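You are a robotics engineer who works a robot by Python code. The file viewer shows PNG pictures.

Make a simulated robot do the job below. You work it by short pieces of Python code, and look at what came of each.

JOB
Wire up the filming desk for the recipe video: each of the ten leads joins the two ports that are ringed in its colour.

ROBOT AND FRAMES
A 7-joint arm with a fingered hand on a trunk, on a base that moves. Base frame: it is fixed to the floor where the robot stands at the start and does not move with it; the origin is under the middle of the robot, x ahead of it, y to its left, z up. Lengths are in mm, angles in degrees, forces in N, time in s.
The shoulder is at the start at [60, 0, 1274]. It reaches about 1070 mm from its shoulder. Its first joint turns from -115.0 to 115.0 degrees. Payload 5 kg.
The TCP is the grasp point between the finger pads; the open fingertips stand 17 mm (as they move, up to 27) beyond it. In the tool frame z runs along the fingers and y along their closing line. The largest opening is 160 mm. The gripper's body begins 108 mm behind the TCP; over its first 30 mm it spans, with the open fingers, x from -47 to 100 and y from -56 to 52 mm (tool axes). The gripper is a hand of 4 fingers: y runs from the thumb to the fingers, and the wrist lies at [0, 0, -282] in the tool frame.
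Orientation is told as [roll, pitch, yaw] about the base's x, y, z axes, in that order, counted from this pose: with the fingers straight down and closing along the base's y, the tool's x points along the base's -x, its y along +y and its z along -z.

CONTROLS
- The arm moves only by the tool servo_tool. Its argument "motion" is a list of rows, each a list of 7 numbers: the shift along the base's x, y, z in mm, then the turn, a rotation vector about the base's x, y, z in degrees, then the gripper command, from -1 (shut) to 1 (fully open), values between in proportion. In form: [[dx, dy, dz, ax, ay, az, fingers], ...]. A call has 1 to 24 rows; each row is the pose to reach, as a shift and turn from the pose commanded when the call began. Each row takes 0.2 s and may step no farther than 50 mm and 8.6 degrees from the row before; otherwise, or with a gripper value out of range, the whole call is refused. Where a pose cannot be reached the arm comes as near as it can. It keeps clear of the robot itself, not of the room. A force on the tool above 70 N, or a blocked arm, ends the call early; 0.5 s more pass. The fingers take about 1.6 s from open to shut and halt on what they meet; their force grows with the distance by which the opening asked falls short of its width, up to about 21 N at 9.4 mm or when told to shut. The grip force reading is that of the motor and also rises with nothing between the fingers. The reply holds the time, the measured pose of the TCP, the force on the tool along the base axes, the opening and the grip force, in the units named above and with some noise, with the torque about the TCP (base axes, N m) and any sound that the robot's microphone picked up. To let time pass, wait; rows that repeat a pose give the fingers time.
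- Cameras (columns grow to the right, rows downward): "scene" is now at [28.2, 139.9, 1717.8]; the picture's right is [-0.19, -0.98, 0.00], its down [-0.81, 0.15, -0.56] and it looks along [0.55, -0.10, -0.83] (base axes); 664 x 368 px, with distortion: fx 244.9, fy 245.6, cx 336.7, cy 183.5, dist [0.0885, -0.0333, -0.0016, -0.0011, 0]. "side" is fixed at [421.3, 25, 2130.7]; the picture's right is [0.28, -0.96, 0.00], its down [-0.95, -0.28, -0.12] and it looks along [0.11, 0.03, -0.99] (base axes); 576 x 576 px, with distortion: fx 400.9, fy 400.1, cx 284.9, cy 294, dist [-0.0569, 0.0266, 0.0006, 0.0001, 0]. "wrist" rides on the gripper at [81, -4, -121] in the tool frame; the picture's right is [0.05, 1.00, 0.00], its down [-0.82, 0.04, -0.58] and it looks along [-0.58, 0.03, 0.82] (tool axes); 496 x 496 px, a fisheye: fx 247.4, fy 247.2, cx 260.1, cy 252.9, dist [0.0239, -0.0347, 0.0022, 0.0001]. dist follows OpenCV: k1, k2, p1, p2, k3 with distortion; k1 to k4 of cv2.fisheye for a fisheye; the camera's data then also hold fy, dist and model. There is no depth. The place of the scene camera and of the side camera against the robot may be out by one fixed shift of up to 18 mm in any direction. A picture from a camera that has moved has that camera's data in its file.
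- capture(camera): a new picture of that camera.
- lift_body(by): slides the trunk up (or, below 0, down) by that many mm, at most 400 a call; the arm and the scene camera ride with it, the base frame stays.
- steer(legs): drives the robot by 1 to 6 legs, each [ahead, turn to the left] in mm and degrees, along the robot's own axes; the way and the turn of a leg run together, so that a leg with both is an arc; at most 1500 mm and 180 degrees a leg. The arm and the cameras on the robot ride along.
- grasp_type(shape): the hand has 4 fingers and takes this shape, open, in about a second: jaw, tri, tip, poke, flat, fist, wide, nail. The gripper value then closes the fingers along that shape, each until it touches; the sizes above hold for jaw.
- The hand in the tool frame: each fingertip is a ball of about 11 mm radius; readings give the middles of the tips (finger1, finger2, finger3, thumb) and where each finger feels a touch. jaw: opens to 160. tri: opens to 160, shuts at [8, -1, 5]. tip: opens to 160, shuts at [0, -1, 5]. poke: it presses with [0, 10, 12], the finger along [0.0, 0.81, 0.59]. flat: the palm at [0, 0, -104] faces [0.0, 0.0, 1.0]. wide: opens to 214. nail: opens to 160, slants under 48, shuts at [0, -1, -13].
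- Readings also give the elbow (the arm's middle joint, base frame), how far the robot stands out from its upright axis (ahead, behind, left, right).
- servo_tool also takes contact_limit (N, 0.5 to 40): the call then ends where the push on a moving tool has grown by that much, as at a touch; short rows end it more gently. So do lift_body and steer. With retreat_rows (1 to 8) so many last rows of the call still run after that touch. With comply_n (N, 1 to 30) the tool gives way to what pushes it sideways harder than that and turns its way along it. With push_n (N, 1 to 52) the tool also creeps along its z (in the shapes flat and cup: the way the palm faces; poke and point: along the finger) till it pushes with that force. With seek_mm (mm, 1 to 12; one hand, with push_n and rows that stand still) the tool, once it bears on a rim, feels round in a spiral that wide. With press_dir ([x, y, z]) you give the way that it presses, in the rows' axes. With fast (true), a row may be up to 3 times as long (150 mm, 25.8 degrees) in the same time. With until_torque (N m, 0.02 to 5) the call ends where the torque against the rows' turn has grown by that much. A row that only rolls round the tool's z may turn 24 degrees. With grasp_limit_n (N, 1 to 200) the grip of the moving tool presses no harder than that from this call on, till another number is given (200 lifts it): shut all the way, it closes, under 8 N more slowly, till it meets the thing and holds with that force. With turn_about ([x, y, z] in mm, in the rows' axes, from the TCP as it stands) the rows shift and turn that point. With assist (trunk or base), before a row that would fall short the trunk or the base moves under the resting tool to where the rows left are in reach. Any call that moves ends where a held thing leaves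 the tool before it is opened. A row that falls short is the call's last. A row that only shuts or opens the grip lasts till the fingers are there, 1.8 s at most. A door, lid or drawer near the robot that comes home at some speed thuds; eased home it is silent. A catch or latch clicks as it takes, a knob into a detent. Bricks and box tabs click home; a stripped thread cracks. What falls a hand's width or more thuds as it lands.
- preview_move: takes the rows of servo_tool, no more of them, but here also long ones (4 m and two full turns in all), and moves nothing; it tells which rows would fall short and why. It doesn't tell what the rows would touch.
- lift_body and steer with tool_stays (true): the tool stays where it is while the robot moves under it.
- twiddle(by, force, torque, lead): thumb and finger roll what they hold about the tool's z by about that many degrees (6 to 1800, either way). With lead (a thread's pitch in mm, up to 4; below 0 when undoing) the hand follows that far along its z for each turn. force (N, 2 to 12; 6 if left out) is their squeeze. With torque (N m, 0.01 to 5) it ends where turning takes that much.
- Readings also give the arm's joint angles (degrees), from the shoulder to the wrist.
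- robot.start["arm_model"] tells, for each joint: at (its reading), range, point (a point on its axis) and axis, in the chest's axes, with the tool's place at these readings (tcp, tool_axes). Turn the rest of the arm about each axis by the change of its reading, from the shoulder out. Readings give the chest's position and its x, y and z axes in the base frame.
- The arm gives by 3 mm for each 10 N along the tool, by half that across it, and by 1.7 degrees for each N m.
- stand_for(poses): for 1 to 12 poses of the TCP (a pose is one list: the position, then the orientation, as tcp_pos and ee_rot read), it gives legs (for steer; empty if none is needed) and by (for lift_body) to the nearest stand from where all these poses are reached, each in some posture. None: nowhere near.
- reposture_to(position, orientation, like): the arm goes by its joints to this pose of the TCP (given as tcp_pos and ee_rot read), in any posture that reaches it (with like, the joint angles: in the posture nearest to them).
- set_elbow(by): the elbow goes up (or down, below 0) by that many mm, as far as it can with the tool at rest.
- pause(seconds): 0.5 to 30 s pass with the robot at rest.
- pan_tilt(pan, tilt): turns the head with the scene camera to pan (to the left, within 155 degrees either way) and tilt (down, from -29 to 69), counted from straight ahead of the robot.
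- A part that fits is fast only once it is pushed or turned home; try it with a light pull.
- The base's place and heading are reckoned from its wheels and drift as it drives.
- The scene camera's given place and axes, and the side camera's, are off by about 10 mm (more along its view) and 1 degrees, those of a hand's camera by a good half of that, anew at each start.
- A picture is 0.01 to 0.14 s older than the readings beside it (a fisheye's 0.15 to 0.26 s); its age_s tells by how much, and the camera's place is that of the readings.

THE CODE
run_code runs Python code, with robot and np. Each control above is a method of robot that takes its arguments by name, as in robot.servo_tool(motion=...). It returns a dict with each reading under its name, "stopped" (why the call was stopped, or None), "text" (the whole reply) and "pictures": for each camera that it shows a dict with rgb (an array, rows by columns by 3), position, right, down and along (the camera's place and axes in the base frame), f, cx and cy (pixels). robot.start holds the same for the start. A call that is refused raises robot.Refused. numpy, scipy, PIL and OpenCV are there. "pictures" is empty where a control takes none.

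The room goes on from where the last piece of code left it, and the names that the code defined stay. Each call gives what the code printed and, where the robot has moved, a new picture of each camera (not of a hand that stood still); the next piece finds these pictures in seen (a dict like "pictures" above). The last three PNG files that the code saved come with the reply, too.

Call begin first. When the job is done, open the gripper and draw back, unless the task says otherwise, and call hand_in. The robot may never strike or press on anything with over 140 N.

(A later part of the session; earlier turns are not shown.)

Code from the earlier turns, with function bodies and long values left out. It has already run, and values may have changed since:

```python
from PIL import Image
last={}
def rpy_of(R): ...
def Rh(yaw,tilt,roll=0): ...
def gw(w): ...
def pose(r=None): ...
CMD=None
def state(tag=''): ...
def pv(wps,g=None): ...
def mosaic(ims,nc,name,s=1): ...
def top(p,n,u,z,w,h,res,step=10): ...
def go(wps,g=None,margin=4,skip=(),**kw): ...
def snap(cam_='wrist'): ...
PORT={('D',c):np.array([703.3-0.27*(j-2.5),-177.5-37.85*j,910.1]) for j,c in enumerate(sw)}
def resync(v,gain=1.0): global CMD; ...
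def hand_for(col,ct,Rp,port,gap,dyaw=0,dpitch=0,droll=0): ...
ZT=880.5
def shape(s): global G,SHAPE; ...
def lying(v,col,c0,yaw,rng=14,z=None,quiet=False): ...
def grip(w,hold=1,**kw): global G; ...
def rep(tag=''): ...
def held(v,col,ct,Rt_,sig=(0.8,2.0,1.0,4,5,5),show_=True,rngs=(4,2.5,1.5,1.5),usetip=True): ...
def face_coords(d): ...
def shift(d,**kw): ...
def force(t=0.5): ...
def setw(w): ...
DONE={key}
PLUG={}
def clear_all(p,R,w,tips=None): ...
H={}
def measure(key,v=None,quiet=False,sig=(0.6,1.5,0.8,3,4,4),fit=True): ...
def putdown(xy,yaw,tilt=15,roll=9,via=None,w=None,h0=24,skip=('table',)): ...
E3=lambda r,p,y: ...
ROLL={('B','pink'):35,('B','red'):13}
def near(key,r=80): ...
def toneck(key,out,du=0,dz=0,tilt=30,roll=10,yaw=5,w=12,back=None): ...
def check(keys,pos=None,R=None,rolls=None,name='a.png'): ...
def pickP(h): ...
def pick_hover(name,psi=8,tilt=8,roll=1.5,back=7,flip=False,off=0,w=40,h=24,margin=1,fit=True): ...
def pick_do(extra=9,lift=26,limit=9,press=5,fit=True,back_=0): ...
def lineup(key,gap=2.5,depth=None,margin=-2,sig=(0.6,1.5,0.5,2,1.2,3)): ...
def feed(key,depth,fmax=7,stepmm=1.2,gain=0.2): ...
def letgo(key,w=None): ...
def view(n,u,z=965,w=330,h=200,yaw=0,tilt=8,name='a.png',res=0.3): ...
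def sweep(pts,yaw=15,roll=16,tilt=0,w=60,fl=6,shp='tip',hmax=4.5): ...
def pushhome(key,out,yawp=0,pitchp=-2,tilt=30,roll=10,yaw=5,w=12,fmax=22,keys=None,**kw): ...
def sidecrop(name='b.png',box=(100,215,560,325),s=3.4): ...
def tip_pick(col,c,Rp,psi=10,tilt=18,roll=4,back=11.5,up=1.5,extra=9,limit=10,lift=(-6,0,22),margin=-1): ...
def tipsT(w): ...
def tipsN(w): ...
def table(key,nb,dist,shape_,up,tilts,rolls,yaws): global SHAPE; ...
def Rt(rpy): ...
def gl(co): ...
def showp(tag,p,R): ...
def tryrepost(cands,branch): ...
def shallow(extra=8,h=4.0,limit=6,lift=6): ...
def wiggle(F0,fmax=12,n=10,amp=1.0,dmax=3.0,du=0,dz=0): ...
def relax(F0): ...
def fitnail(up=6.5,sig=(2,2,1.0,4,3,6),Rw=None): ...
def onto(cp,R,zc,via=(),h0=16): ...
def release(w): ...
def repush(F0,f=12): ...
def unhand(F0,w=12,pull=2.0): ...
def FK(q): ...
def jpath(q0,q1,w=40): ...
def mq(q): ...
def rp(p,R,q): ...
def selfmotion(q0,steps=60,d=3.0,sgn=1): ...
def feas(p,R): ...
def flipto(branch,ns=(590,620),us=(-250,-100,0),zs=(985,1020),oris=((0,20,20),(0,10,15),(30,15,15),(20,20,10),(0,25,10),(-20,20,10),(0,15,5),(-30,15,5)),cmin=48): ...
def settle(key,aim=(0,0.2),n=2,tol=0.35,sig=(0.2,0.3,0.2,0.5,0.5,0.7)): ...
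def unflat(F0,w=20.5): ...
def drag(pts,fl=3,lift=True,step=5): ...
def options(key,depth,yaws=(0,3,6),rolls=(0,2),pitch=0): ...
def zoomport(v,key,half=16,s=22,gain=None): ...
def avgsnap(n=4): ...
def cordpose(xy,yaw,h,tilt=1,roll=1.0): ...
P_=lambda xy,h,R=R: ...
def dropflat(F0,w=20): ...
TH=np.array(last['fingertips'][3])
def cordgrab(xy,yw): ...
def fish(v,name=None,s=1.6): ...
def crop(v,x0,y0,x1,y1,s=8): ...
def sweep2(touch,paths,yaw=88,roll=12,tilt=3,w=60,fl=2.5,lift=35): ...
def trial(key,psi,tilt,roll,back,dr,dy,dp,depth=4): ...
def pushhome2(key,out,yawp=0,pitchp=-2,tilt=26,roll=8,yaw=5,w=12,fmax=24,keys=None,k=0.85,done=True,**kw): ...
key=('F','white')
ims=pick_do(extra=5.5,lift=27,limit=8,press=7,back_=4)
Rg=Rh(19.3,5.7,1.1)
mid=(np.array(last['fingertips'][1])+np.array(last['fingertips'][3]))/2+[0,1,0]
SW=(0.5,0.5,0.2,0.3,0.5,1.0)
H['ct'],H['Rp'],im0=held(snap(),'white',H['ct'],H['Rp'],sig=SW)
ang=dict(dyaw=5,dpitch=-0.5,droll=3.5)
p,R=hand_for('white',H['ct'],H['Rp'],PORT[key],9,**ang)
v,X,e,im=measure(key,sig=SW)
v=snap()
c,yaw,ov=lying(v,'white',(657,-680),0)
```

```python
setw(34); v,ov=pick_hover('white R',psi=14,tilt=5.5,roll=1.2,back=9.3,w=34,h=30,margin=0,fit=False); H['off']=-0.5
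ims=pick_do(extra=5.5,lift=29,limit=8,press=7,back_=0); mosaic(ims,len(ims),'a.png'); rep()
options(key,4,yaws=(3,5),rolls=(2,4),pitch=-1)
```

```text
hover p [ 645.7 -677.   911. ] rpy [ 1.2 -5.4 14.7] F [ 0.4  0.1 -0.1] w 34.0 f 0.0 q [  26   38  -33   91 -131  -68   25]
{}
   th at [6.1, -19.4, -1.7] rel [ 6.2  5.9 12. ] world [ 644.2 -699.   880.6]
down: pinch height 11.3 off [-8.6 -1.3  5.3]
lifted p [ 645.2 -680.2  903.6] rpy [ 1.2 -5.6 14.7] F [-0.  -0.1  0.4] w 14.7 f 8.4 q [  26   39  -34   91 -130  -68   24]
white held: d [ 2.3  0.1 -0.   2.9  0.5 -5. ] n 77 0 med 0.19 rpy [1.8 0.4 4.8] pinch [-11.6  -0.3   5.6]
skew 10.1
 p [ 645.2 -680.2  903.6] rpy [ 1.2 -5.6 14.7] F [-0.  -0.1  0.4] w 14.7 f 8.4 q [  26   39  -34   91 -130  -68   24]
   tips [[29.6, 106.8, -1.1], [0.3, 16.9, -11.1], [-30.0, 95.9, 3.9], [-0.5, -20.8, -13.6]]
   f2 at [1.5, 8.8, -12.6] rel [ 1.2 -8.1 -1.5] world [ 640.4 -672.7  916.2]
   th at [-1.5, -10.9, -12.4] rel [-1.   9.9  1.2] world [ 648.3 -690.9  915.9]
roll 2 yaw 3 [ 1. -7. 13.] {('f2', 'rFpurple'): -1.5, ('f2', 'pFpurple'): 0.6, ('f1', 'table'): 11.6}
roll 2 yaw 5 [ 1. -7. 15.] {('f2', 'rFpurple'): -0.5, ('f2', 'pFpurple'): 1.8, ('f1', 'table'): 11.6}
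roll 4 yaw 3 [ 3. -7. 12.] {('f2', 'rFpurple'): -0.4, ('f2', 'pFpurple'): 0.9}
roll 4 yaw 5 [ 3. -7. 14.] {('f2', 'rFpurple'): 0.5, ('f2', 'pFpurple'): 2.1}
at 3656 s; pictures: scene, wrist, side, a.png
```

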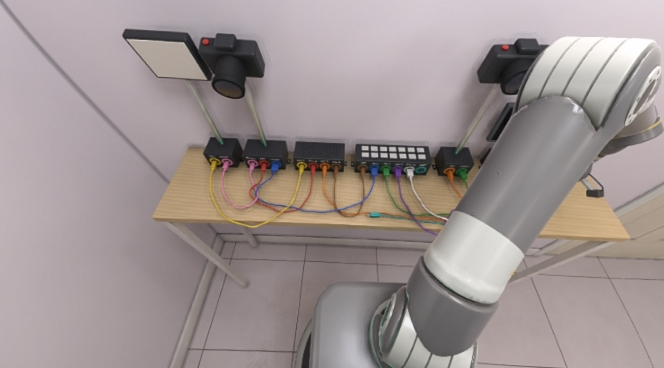

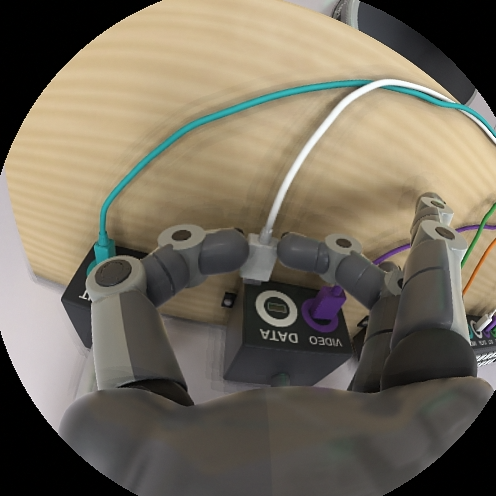

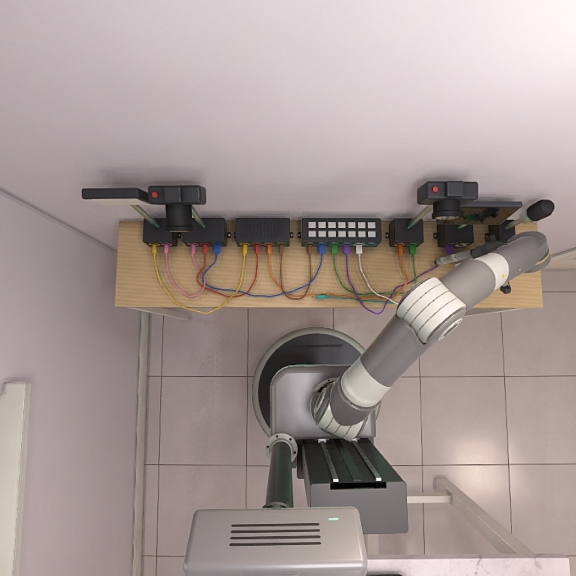

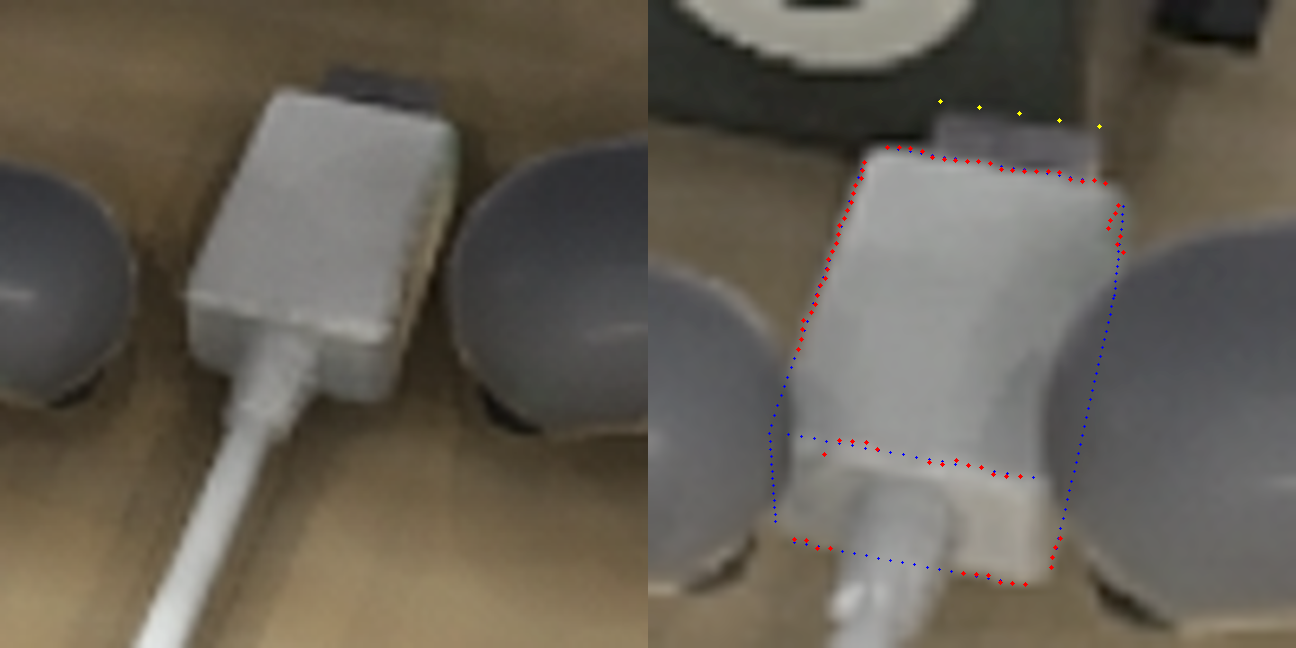

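```python
Rg=Rh(14.7,5.6,1.2); H['Rp']=Rg.T@E3(0.5,0.4,4.8)
ang=dict(dyaw=3.5,dpitch=-0.5,droll=2.5); H['ang']=ang; H['X']=PORT[key].copy()
p,R=hand_for('white',H['ct'],H['Rp'],PORT[key],7,**ang); print(p,rpy_of(R))
r=go([(p+[-4,-3,5],R),(p+[0,0,1],R)],step=5,astep=2,margin=0,contact_limit=1.8); rep()
v,X,e,im=measure(key,sig=SW); resync(v,.7)
shift([-e[0]-3.2,-e[1],-e[2]+0.4]); force(0.5); v,X,e,im=measure(key,sig=SW); H['e']=e; state()
mosaic([im],1,'a.png'); mosaic([zoomport(snap(),key)],1,'b.png')
```

```text
[ 660.26 -652.13  902.77] [ 3.03 -6.83 12.78]
 p [ 661.9 -651.4  902.9] rpy [ 2.9 -6.5 12.5] F [ 0.  -0.3  0.2] w 14.7 f 7.7 q [  24   38  -33   93 -129  -68   27]
   tips [[29.6, 106.8, -1.1], [0.3, 16.9, -11.1], [-30.0, 95.9, 3.9], [-0.5, -20.8, -13.6]]
   f2 at [0.9, 8.9, -12.2] rel [ 0.6 -8.  -1.1] world [ 657.8 -643.9  915.4]
   th at [-1.3, -11.0, -13.5] rel [-0.8  9.8  0.1] world [ 664.2 -662.9  915.9]
white held: d [ 0.   0.1 -0.   0.   0.2 -0.4] n 67 0 med 0.17 rpy [2.3 0.  2.5] pinch [-11.6  -0.5   5.6]
ring [ 700.8 -651.   910.2] Xr [ 702.1 -650.7  909.1] n 31
tip-port [-6.7 -0.3 -0.6]
white held: d [ 0.   0.1 -0.   0.   0.1 -0.2] n 71 0 med 0.15 rpy [2.4 0.2 2.3] pinch [-11.7  -0.6   5.6]
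ring [ 700.8 -651.2  911.2] Xr [ 703.3 -650.6  909. ] n 28
tip-port [-2.9  0.8  0.5]
 p [ 665.4 -650.7  905. ] rpy [ 2.9 -6.5 12.5] F [ 0.3 -0.1 -0. ] w 14.7 f 8.4 q [  24   38  -33   92 -129  -68   28]
at 3661 s; pictures: scene, wrist, side, a.png, b.png
```

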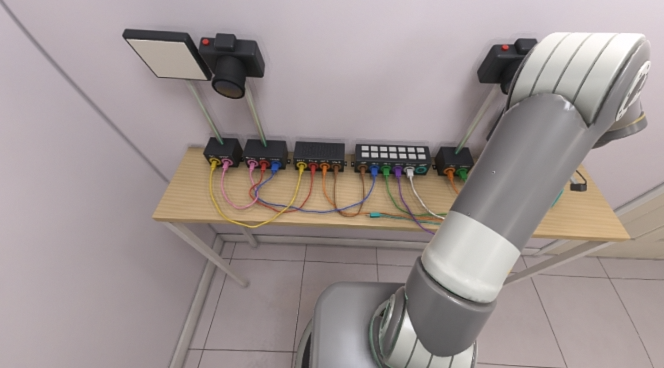

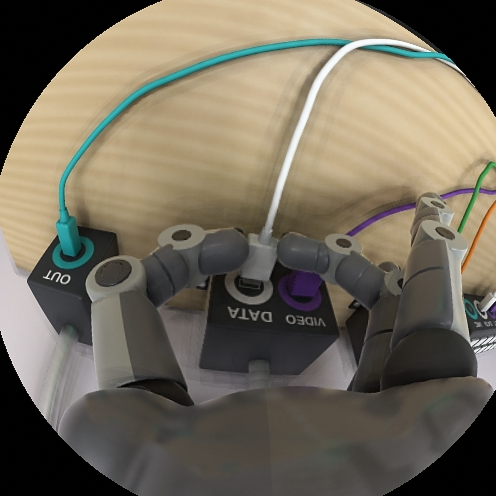

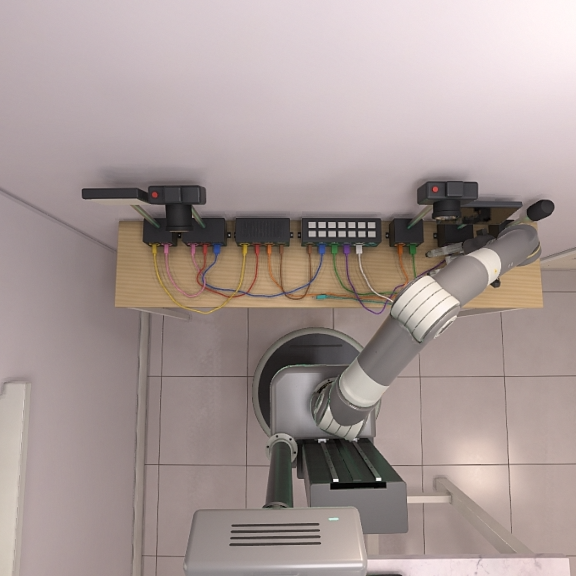

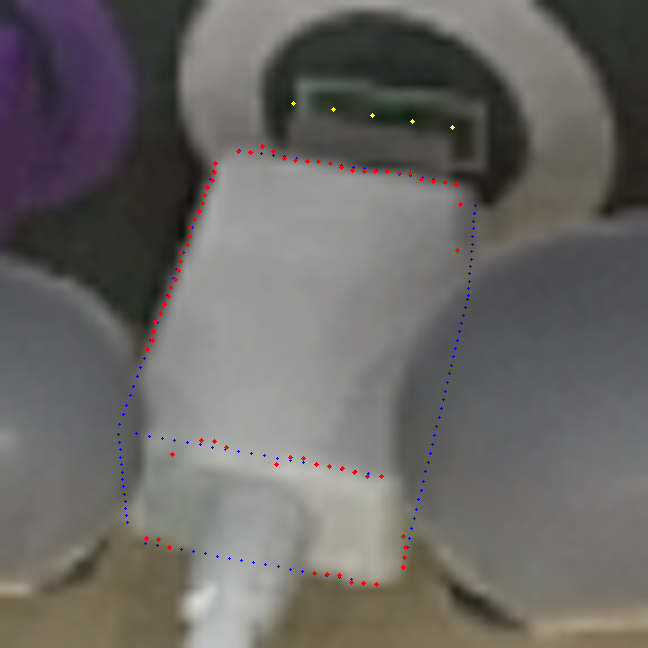

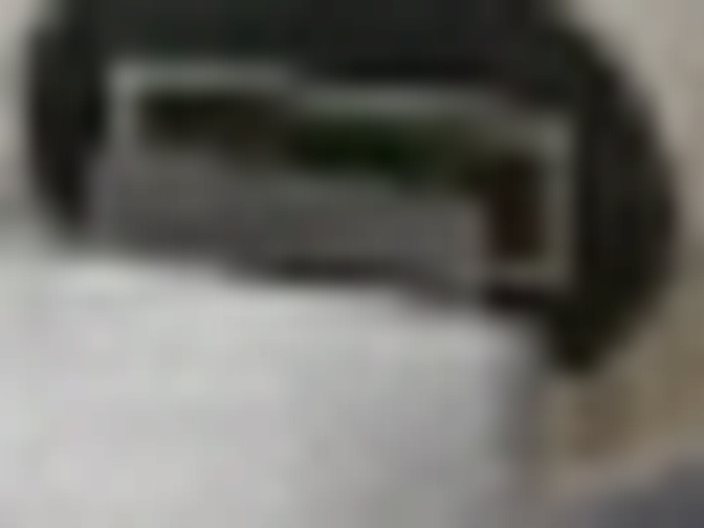

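```python
shift([1.2,-0.9,-0.3]); force(0.5); v,X,e,im0=measure(key,sig=SW); H['e']=e; z0=zoomport(snap(),key)
im=feed(key,4.5,fmax=5.5,stepmm=1.1); F0=H['F0']; rep(); zp=zoomport(avgsnap(),key)
mosaic([im0,im],2,'a.png'); mosaic([z0,zp],2,'b.png')
```

```text
white held: d [ 0.1  0.  -0.   0.   0.1 -0.1] n 68 0 med 0.17 rpy [2.4 0.3 2.2] pinch [-11.7  -0.6   5.7]
ring [ 700.8 -650.6  910.5] Xr [ 703.7 -649.9  907.9] n 24
tip-port [-2.7 -0.6  0. ]
-1.5:(0.3,0.2,-0.1) -0.5:(-0.0,-0.1,-0.0) 0.5:(-0.2,0.2,0.0) 0.7:(-2.2,-0.0,0.2) 1.4:(-3.0,0.2,0.5) 2.6:(-2.8,-0.3,0.4) 3.1:(-4.1,-0.6,0.7) 3.9:(-4.8,-0.2,1.1) 4.4:(-6.2,-1.0,1.2)
white held: d [-0.8 -0.1 -0.3 -0.6  3.6  4.2] n 58 0 med 0.18 rpy [1.9 3.6 6.4] pinch [-10.8  -1.3   7. ]
ring not seen
tip-port [ 3.9  0.2 -0.2]
 p [ 673.6 -652.5  905.2] rpy [ 2.8 -6.5 12.5] F [-6.5 -1.3  1. ] w 15.0 f 7.8 q [  24   39  -33   90 -128  -69   29]
   tips [[29.6, 106.8, -1.1], [0.0, 15.5, -13.0], [-29.8, 93.3, 3.6], [-0.5, -20.8, -13.6]]
   f2 at [-1.1, 11.4, -12.0] rel [-1.1 -4.1  1. ] world [ 670.9 -642.1  917.8]
   th at [-1.1, -11.3, -13.3] rel [-0.6  9.5  0.3] world [ 675.9 -664.3  918. ]
at 3675 s; pictures: scene, wrist, side, a.png, b.png
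```

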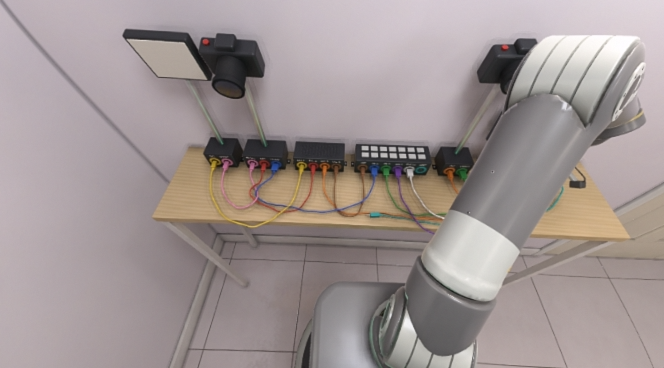

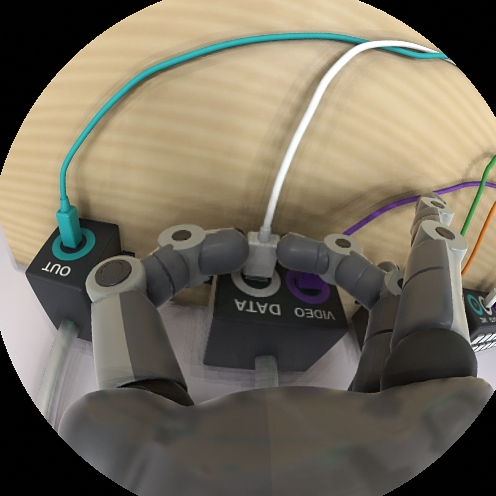

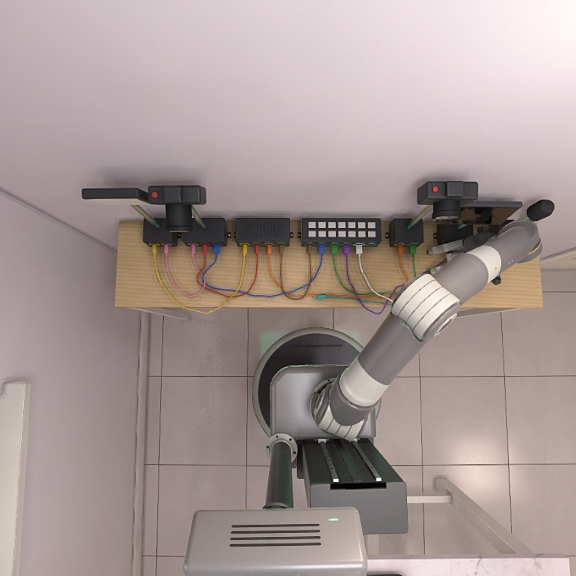

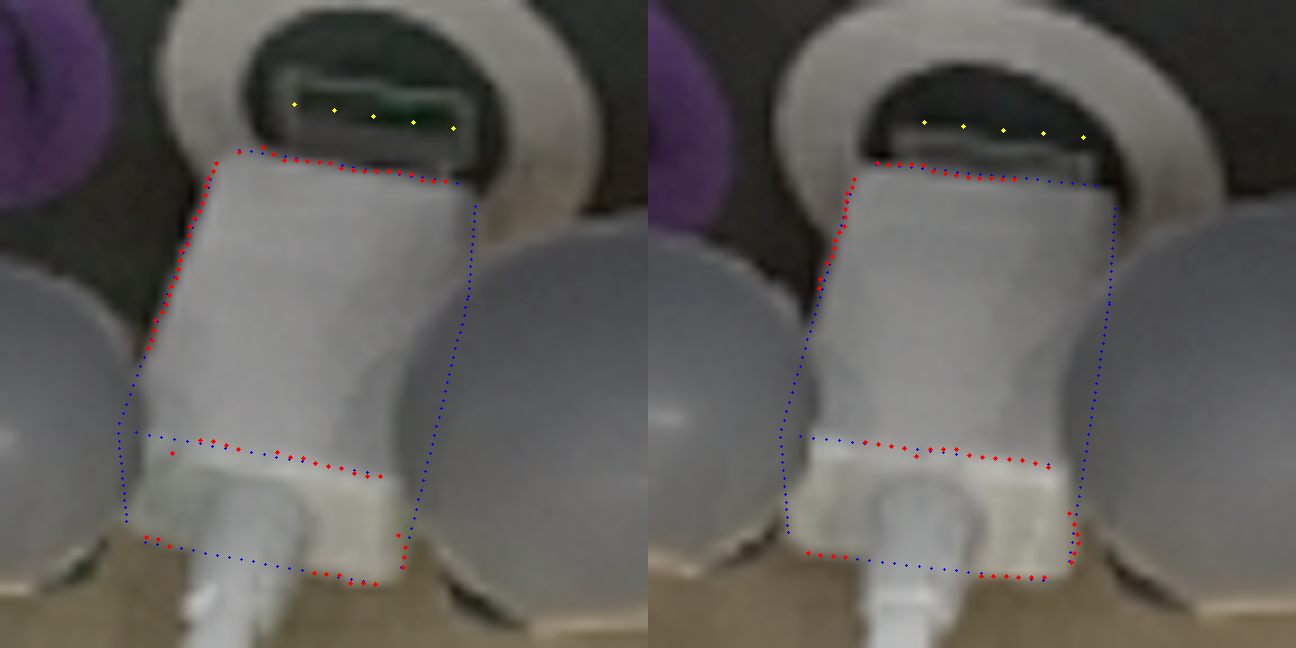

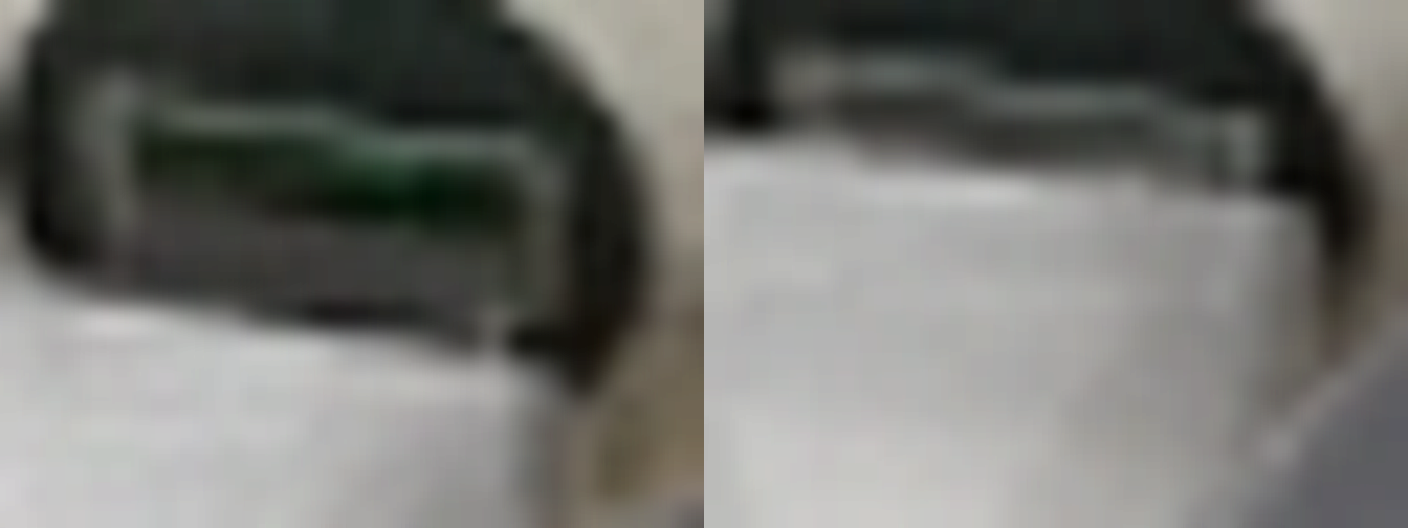

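```python
grip(0,hold=1,grasp_limit_n=10)
for d in ([0.7,0.6,-0.5],[0.7,0.3,0]):
    shift(d); F=force()-F0; print(F.round(1),face_coords(pose()[0]-PORT[key]).round(1),last['grip_width'])
    if np.hypot(F[1],F[2])>4 or F[0]<-8.5: break
v,X,e,im=measure(key,sig=(1.5,1.5,1,3,3,4)); relax(F0)
grip(0,hold=1,grasp_limit_n=3); grip(19.5,hold=1); rep('open'); 
shift([-1.5,-0.5,3],step=1.5); print((force()-F0).round(1)); shift([-3,0,7],step=2); shift([-10,0,22],step=8); v=snap(); resync(v,.8)
go([((645,-650,968),Rh(5,14,6))],margin=1); shape('tip')
ROLL[key]=0; ROLL[('F','purple')]=0; v=check([('F','purple'),key]); state()
```

```text
[-7.2 -2.2  2. ] [-27.   -0.9  -4.6] 14.7
[-8.5 -1.8  2.3] [-26.6  -0.7  -5.6] 14.7
white held: d [ 0.1 -0.6  0.1  0.7  0.5  0.8] n 49 0 med 0.19 rpy [2.7 4.2 7.3] pinch [-10.8  -0.7   6.9]
ring not seen
tip-port [ 4.1  0.6 -1.4]
relaxed [-0.8 -1.5  0.5]
open p [ 673.9 -652.5  904. ] rpy [ 2.9 -6.5 12.6] F [-1.  -0.9  0.4] w 18.6 f 0.1 q [  23   39  -33   91 -128  -69   29]
   tips [[30.5, 109.5, -2.3], [0.7, 17.7, -11.9], [-30.2, 98.5, 2.8], [0.1, -23.4, -13.1]]
   f2 at [-6.2, 27.8, -7.9] rel [-6.9 10.1  4. ] world [ 672.9 -624.7  913.9]
[ 0.1 -0.2  0.3]
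('F', 'purple') ring [ 701.1 -613.   910.8] [ 699.7 -613.3  911.9] 47  purple stands off 1.3 roll,pitch,yaw [-2.8 -3.5 -1.6] dy,dz [-0.  0.] n 125
('F', 'white') ring [ 700.8 -650.8  910.7] [ 700.3 -650.8  911.2] 44  white stands off 4.7 roll,pitch,yaw [ 3.5 -1.6  6.6] dy,dz [ 0.1 -0. ] n 136
 p [ 649.4 -635.8  958.1] rpy [  2.8 -21.3   0.2] F [0.3 0.2 0.1] w 120.7 f 0.0 q [  25   25  -34  106 -120  -60   22]
at 3692 s; pictures: scene, wrist, side, a.png
```

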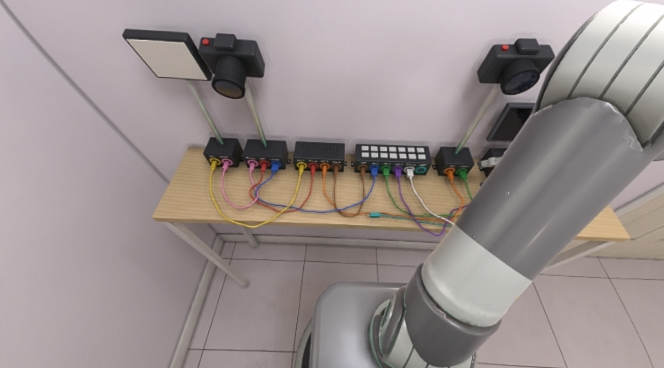

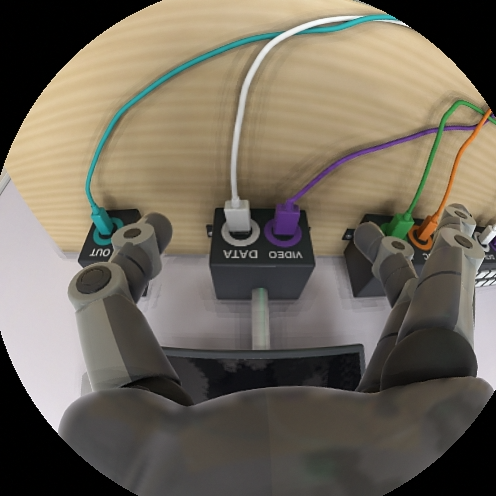

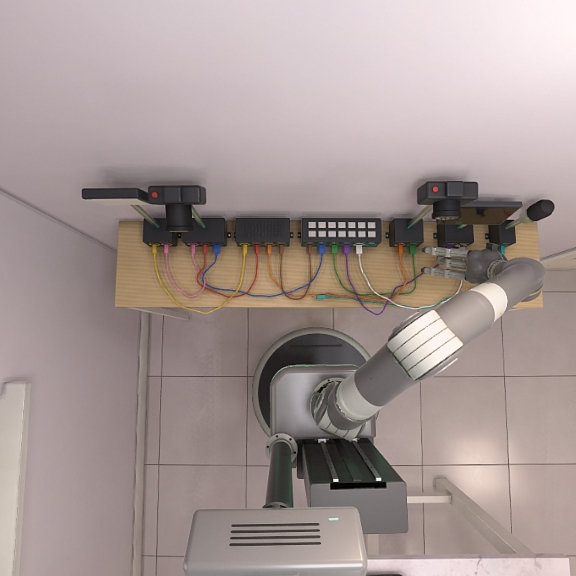

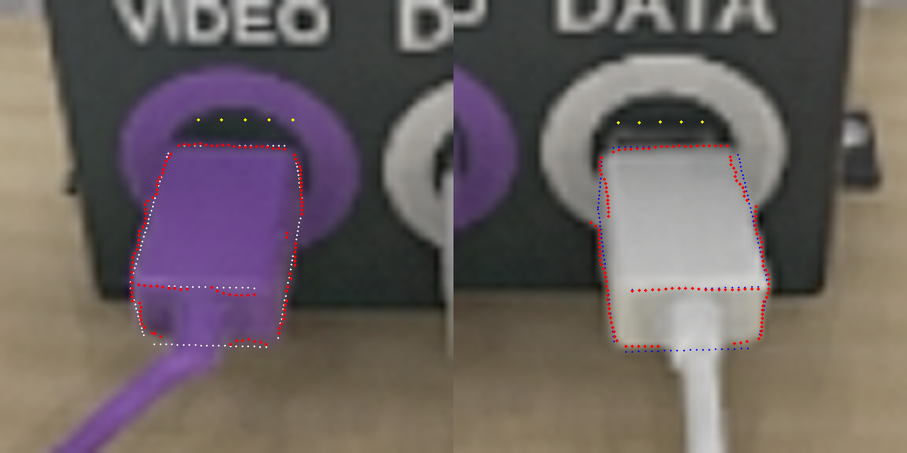

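```python
setw(40); ok=pushhome2(key,4.7,yawp=6,pitchp=-1.5,tilt=26,roll=8,yaw=5,w=12,fmax=25,keys=[('F','purple'),key]); print(ok,len(DONE))
```

```text
rings 2 [-0.1  0.8  0.7]
at neck p [ 655.2 -655.4  913. ] rpy [  7.7 -26.    4.3] F [-0.3 -0.4  0. ] w 12.5 f 0.1 q [  36   34  -27  101 -110  -66   10]
neck w 7.2 F [-1.2 -0.1  0. ]
   >> heard: snap
heard: snap
0.0:(-4.1,-0.4,0.3) 0.2:(-6.0,-1.1,-0.1) 0.6:(-7.7,-2.5,0.3) 1.9:(-9.7,-2.3,0.4) 2.4:(-11.5,-2.3,0.1) 3.5:(-10.7,-2.4,0.2) 3.9:(-11.6,-2.3,0.2) 5.2:(-14.0,-2.3,0.5)* 5.6:(-16.4,-1.3,0.2) 5.7:(-18.3,-0.4,0.5)
pull 0.0:-6.9 -0.2:-4.2 -0.4:-2.7 -1.7:0.4 -2.1:2.0 -1.9:5.1
repush [-13.9  -0.8   0.1]
relaxed [-2.4 -1.2 -0.3]
('F', 'purple') ring [ 701.1 -613.   909.9] [ 699.  -613.4  911.5] 47  purple stands off 1.4 roll,pitch,yaw [-4.4 -3.1 -0.9] dy,dz [0.3 0.1] n 121
('F', 'white') ring [ 700.8 -650.9  910. ] [ 700.  -650.9  910.7] 38  white stands off 0.7 roll,pitch,yaw [ 1.2 -2.1  2.8] dy,dz [-0.1 -0. ] n 134
True 19
at 3739 s; pictures: scene, wrist, side, b.png, a.png
```

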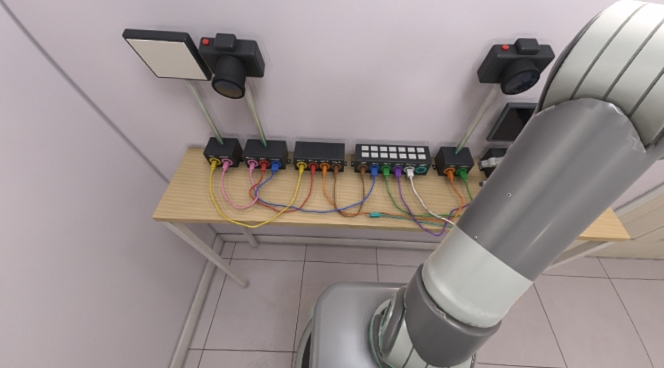

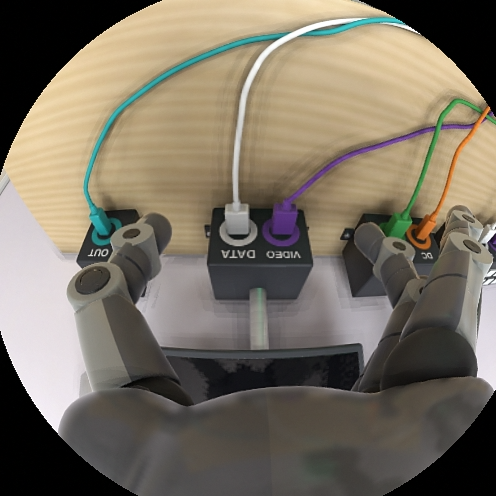

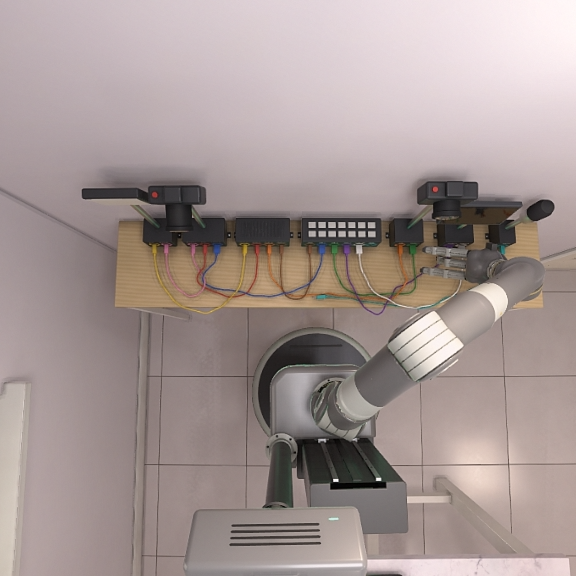

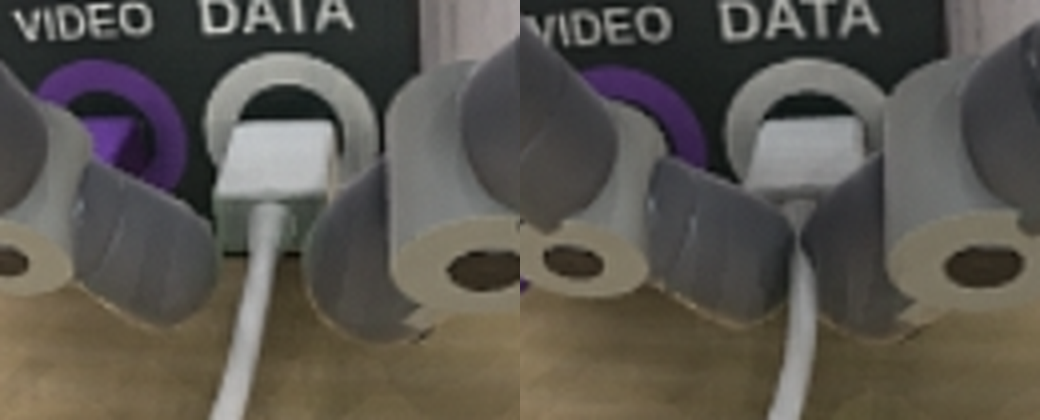

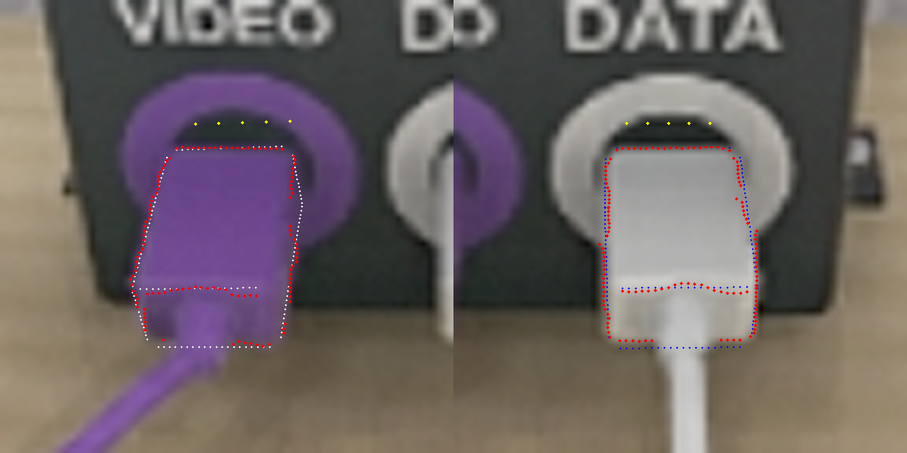

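```python
v1=view(585,-520,z=1000,w=420,h=250,name='a.png',res=0.35,yaw=15)
v2=view(590,-290,z=1000,w=420,h=250,name='b.png',res=0.35,yaw=30); state()
```

```text
p [ 590.8 -289.4 1001.1] rpy [-0.2 -8.1 29.8] F [-0.2 -0.1 -0.1] w 127.1 f 0.1 q [  -9   -8  -20  133 -162  -56   63]
at 3749 s; pictures: scene, wrist, side, a.png, b.png
```

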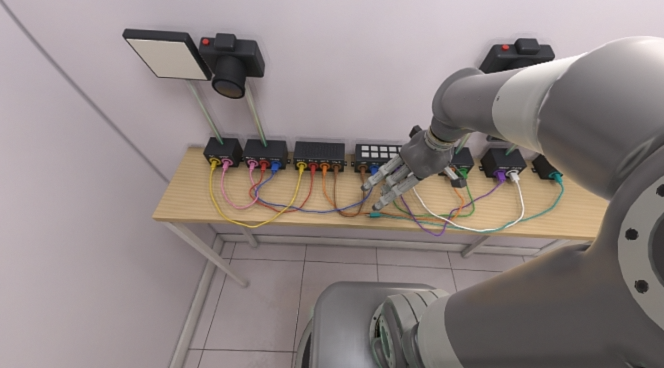

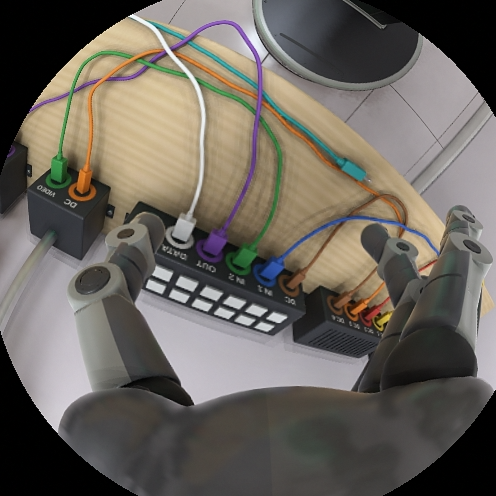

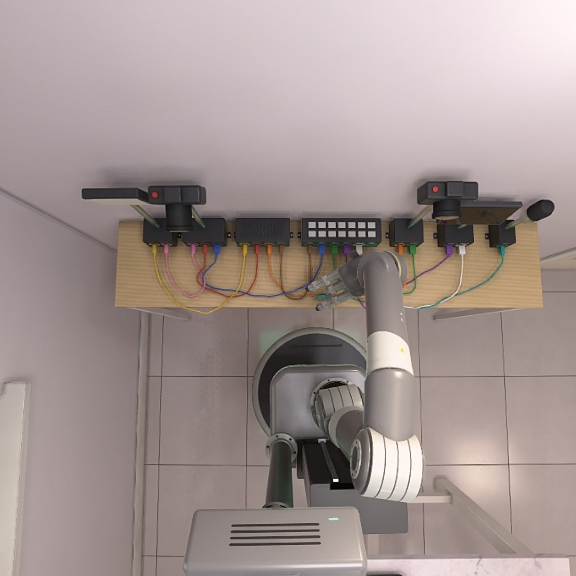

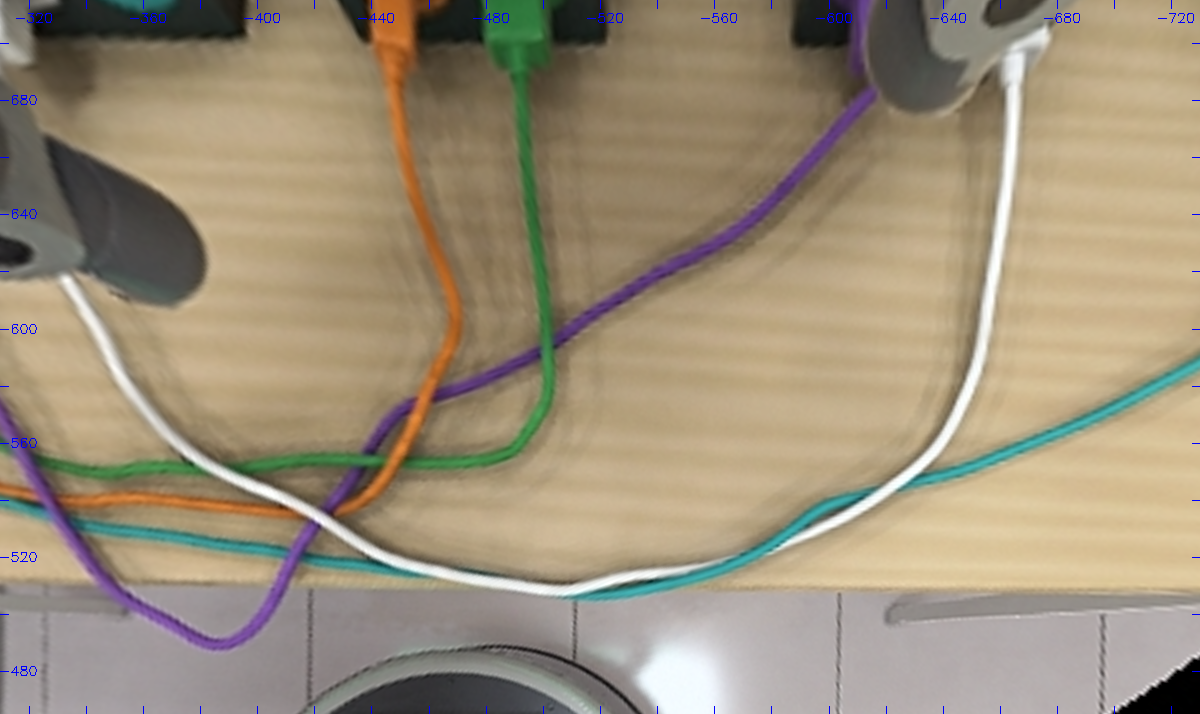

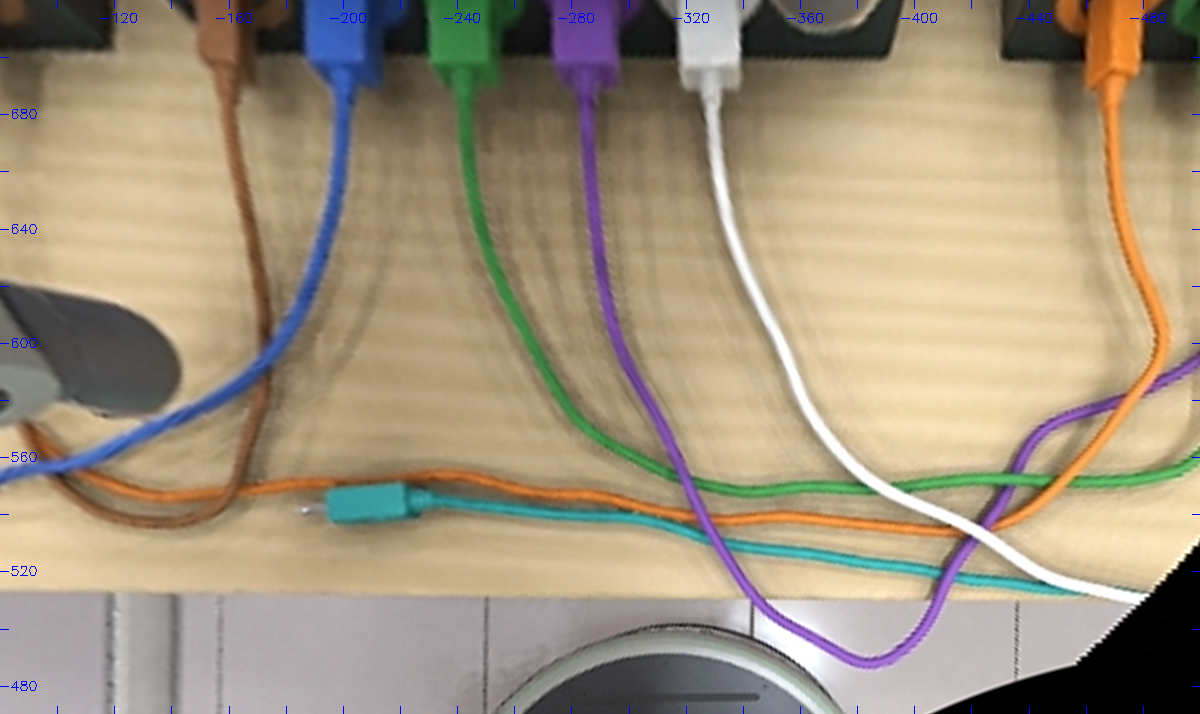

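```python
print([j['range'] for j in robot.start['arm_model']['joints']] if 'joints' in robot.start['arm_model'] else robot.start['arm_model'])
for yw,ti,ro in ((88,3,12),(88,8,12),(88,-3,12),(88,3,18),(80,3,15),(100,3,12)):
    R=Rh(yw,ti,ro); print(yw,ti,ro,[{k:round(float(x)) for k,x in feas(np.array([*xy,ZT+15])-R@TH,R).items()} for xy in ((546,-250),(600,-225))])
for n_,u_,z_,yw,ti,ro in ((540,-215,880,104,5,1),(490,-230,900,110,5,15),(455,-250,900,115,5,25),(455,-260,980,110,5,25),(445,-300,900,120,5,25),(445,-300,990,100,5,25),(540,-340,990,60,10,18)):
    print((n_,u_,z_,yw,ti,ro),{k:round(float(x)) for k,x in feas(np.array([n_,u_,z_],float),Rh(yw,ti,ro)).items()})
```

```text
{'at': [10.82, 16.81, -23.09, 113.67, -7.64, 59.74, -144.34], 'range': [[-112.0, 112.0], [-18.0, 155.0], [-147.0, 147.0], [2.0, 147.0], [-164.0, 164.0], [-164.0, 164.0], [-172.0, 172.0]], 'point': [[60.0, 0.0, -99.9], [59.9, 0.0, 0.1], [92.9, -6.3, 111.2], [201.1, -42.8, 359.9], [300.8, -114.2, 311.4], [464.0, -243.1, 143.5], [464.0, -243.1, 73.5]], 'axis': [[0.0, 0.0, -1.0], [0.1877, 0.9822, 0.0], [0.284, -0.0543, 0.9573], [0.5415, 0.833, -0.1134], [0.6107, -0.4825, -0.6279], [0.7037, 0.5048, -0.5001], [0.0002, 0.0, -1.0]], 'slides': [False, False, False, False, False, False, False], 'tcp': [464.1, -243.1, -138.2], 'tool_axes': [[-1.0, 0.0, -0.0002], [0.0, 1.0, 0.0], [0.0002, 0.0, -1.0]]}
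88 3 12 [{1: 8, -1: 5}, {1: 15, -1: 10}]
88 8 12 [{1: 8, -1: 8}, {1: 16, -1: 16}]
88 -3 12 [{1: 4, -1: -2}, {1: 6, -1: 4}]
88 3 18 [{1: 13, -1: 8}, {1: 19, -1: 14}]
80 3 15 [{1: 10, -1: 9}, {1: 11, -1: 14}]
100 3 12 [{1: 8, -1: 2}, {1: 17, -1: 7}]
(540, -215, 880, 104, 5, 1) {1: 5, -1: 5}
(490, -230, 900, 110, 5, 15) {1: 8, -1: 3}
(455, -250, 900, 115, 5, 25) {1: 8, -1: 1}
(455, -260, 980, 110, 5, 25) {1: 13, -1: 5}
(445, -300, 900, 120, 5, 25) {1: 6, -1: -6}
(445, -300, 990, 100, 5, 25) {1: 13, -1: 6}
(540, -340, 990, 60, 10, 18) {1: 22, -1: 21}
at 3749 s; pictures: none, as the robot has not moved
```

```python
go([((585,-480,995),Rh(45,12,8))],margin=2,g=gw(60))
vs=sweep2((646,-548),[[(646,-548),(615,-572),(580,-595),(562,-606)]],yaw=55,roll=12,tilt=16,dz0=1.4,fl=2.5)
v1=view(585,-480,z=1000,w=460,h=250,name='a.png',res=0.35,yaw=15); state()
```

```text
thumb down at 3.2 [0.  0.3 0.7]
STOP stopped in row 15: the force on the tool changed by as much as was asked; the commanded pose now lies on the row's line, as far along as the tool got []
swept p [ 561.8 -564.6  910.2] rpy [ 11.8 -16.   55.1] F [ 1.9 -1.   0.9] w 60.6 f 0.2 q [  24   32  -35  104 -126  -83  -16]
 p [ 585.1 -479.4  998.9] rpy [-0.  -8.3 15. ] F [0.3 0.1 0.5] w 130.2 f 0.0 q [  -5    3  -45  122 -152  -59   45]
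at 3771 s; pictures: scene, wrist, side, a.png
```

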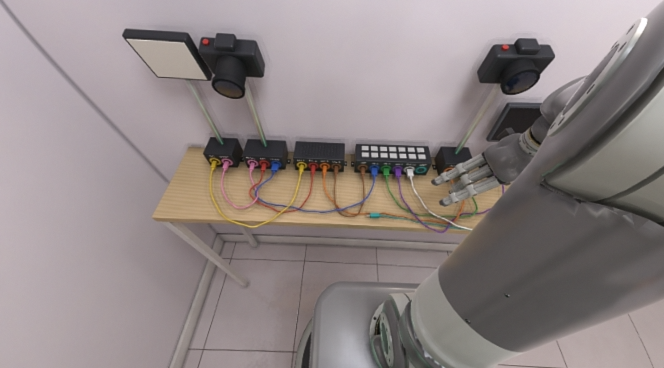

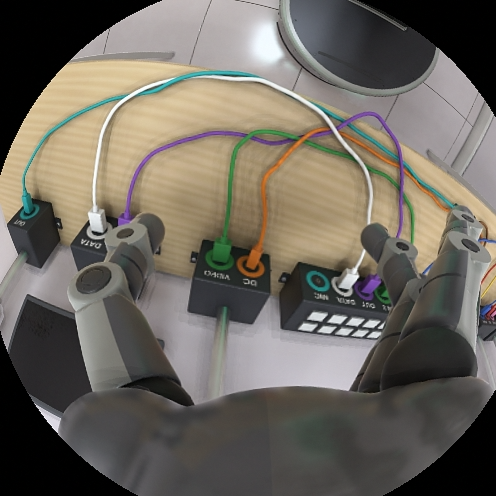

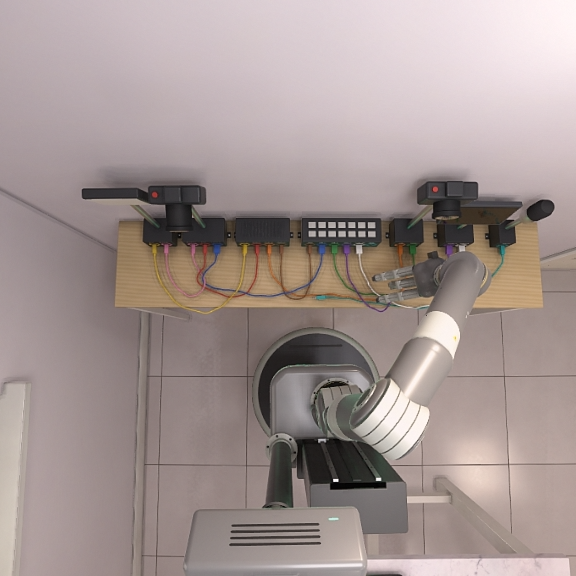

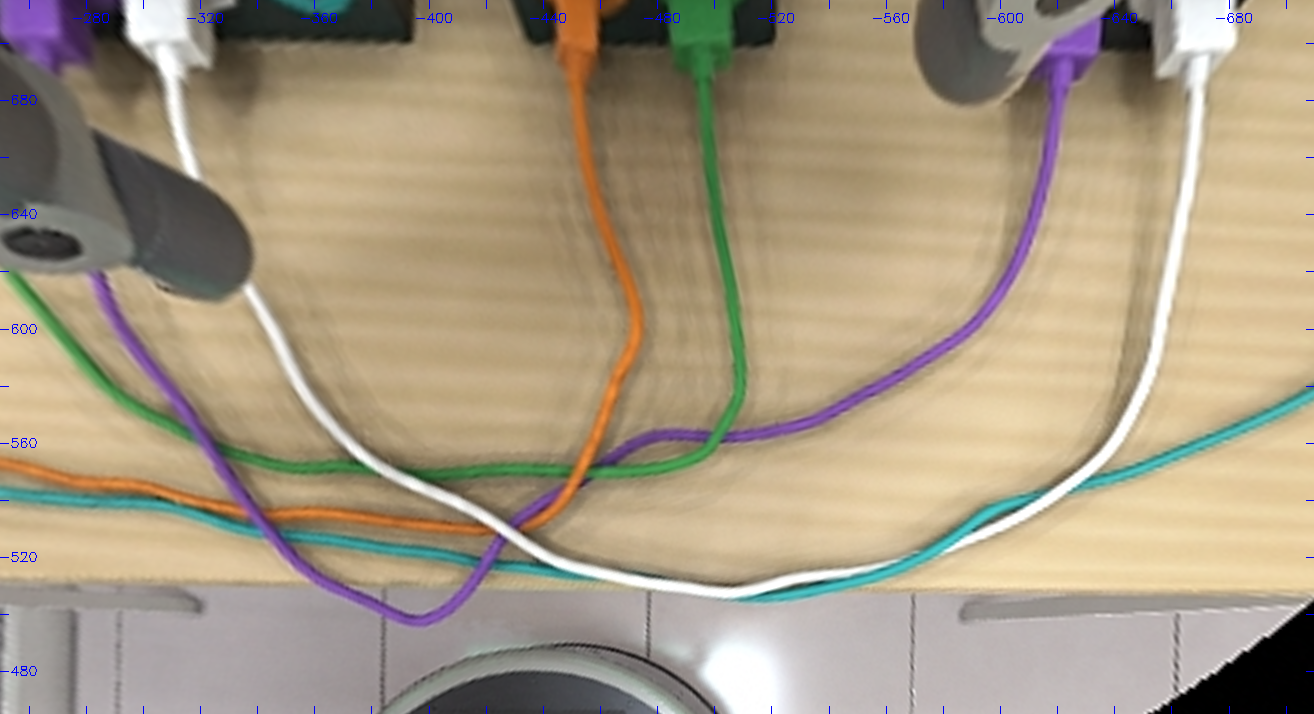

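```python
R=Rh(86,6,16); p=np.array([541,-246,ZT+12+30])-R@TH
wps=[((570,-350,985),Rh(60,8,12)),((520,-255,975),R),(p,R)]; print(pv(wps)); go(wps,g=gw(60),margin=2); setw(60); force(); v=snap(); resync(v,.8); state()
Image.fromarray(top(v,555,-230,882.5,160,110,0.15,10)).save('b.png')
print((v['tcp']+v['R']@(TH+[0,-5.5,15])).round(1))
```

```text
(13, 'every row is in reach')
 p [ 499.6 -242.7  938.5] rpy [16.2 -6.  85.7] F [ 0.1  0.2 -0.3] w 59.9 f 0.0 q [ -19    2  -26  136 -154  -69   12]
[ 541.4 -243.4  906.3]
at 3775 s; pictures: scene, wrist, side, b.png
```

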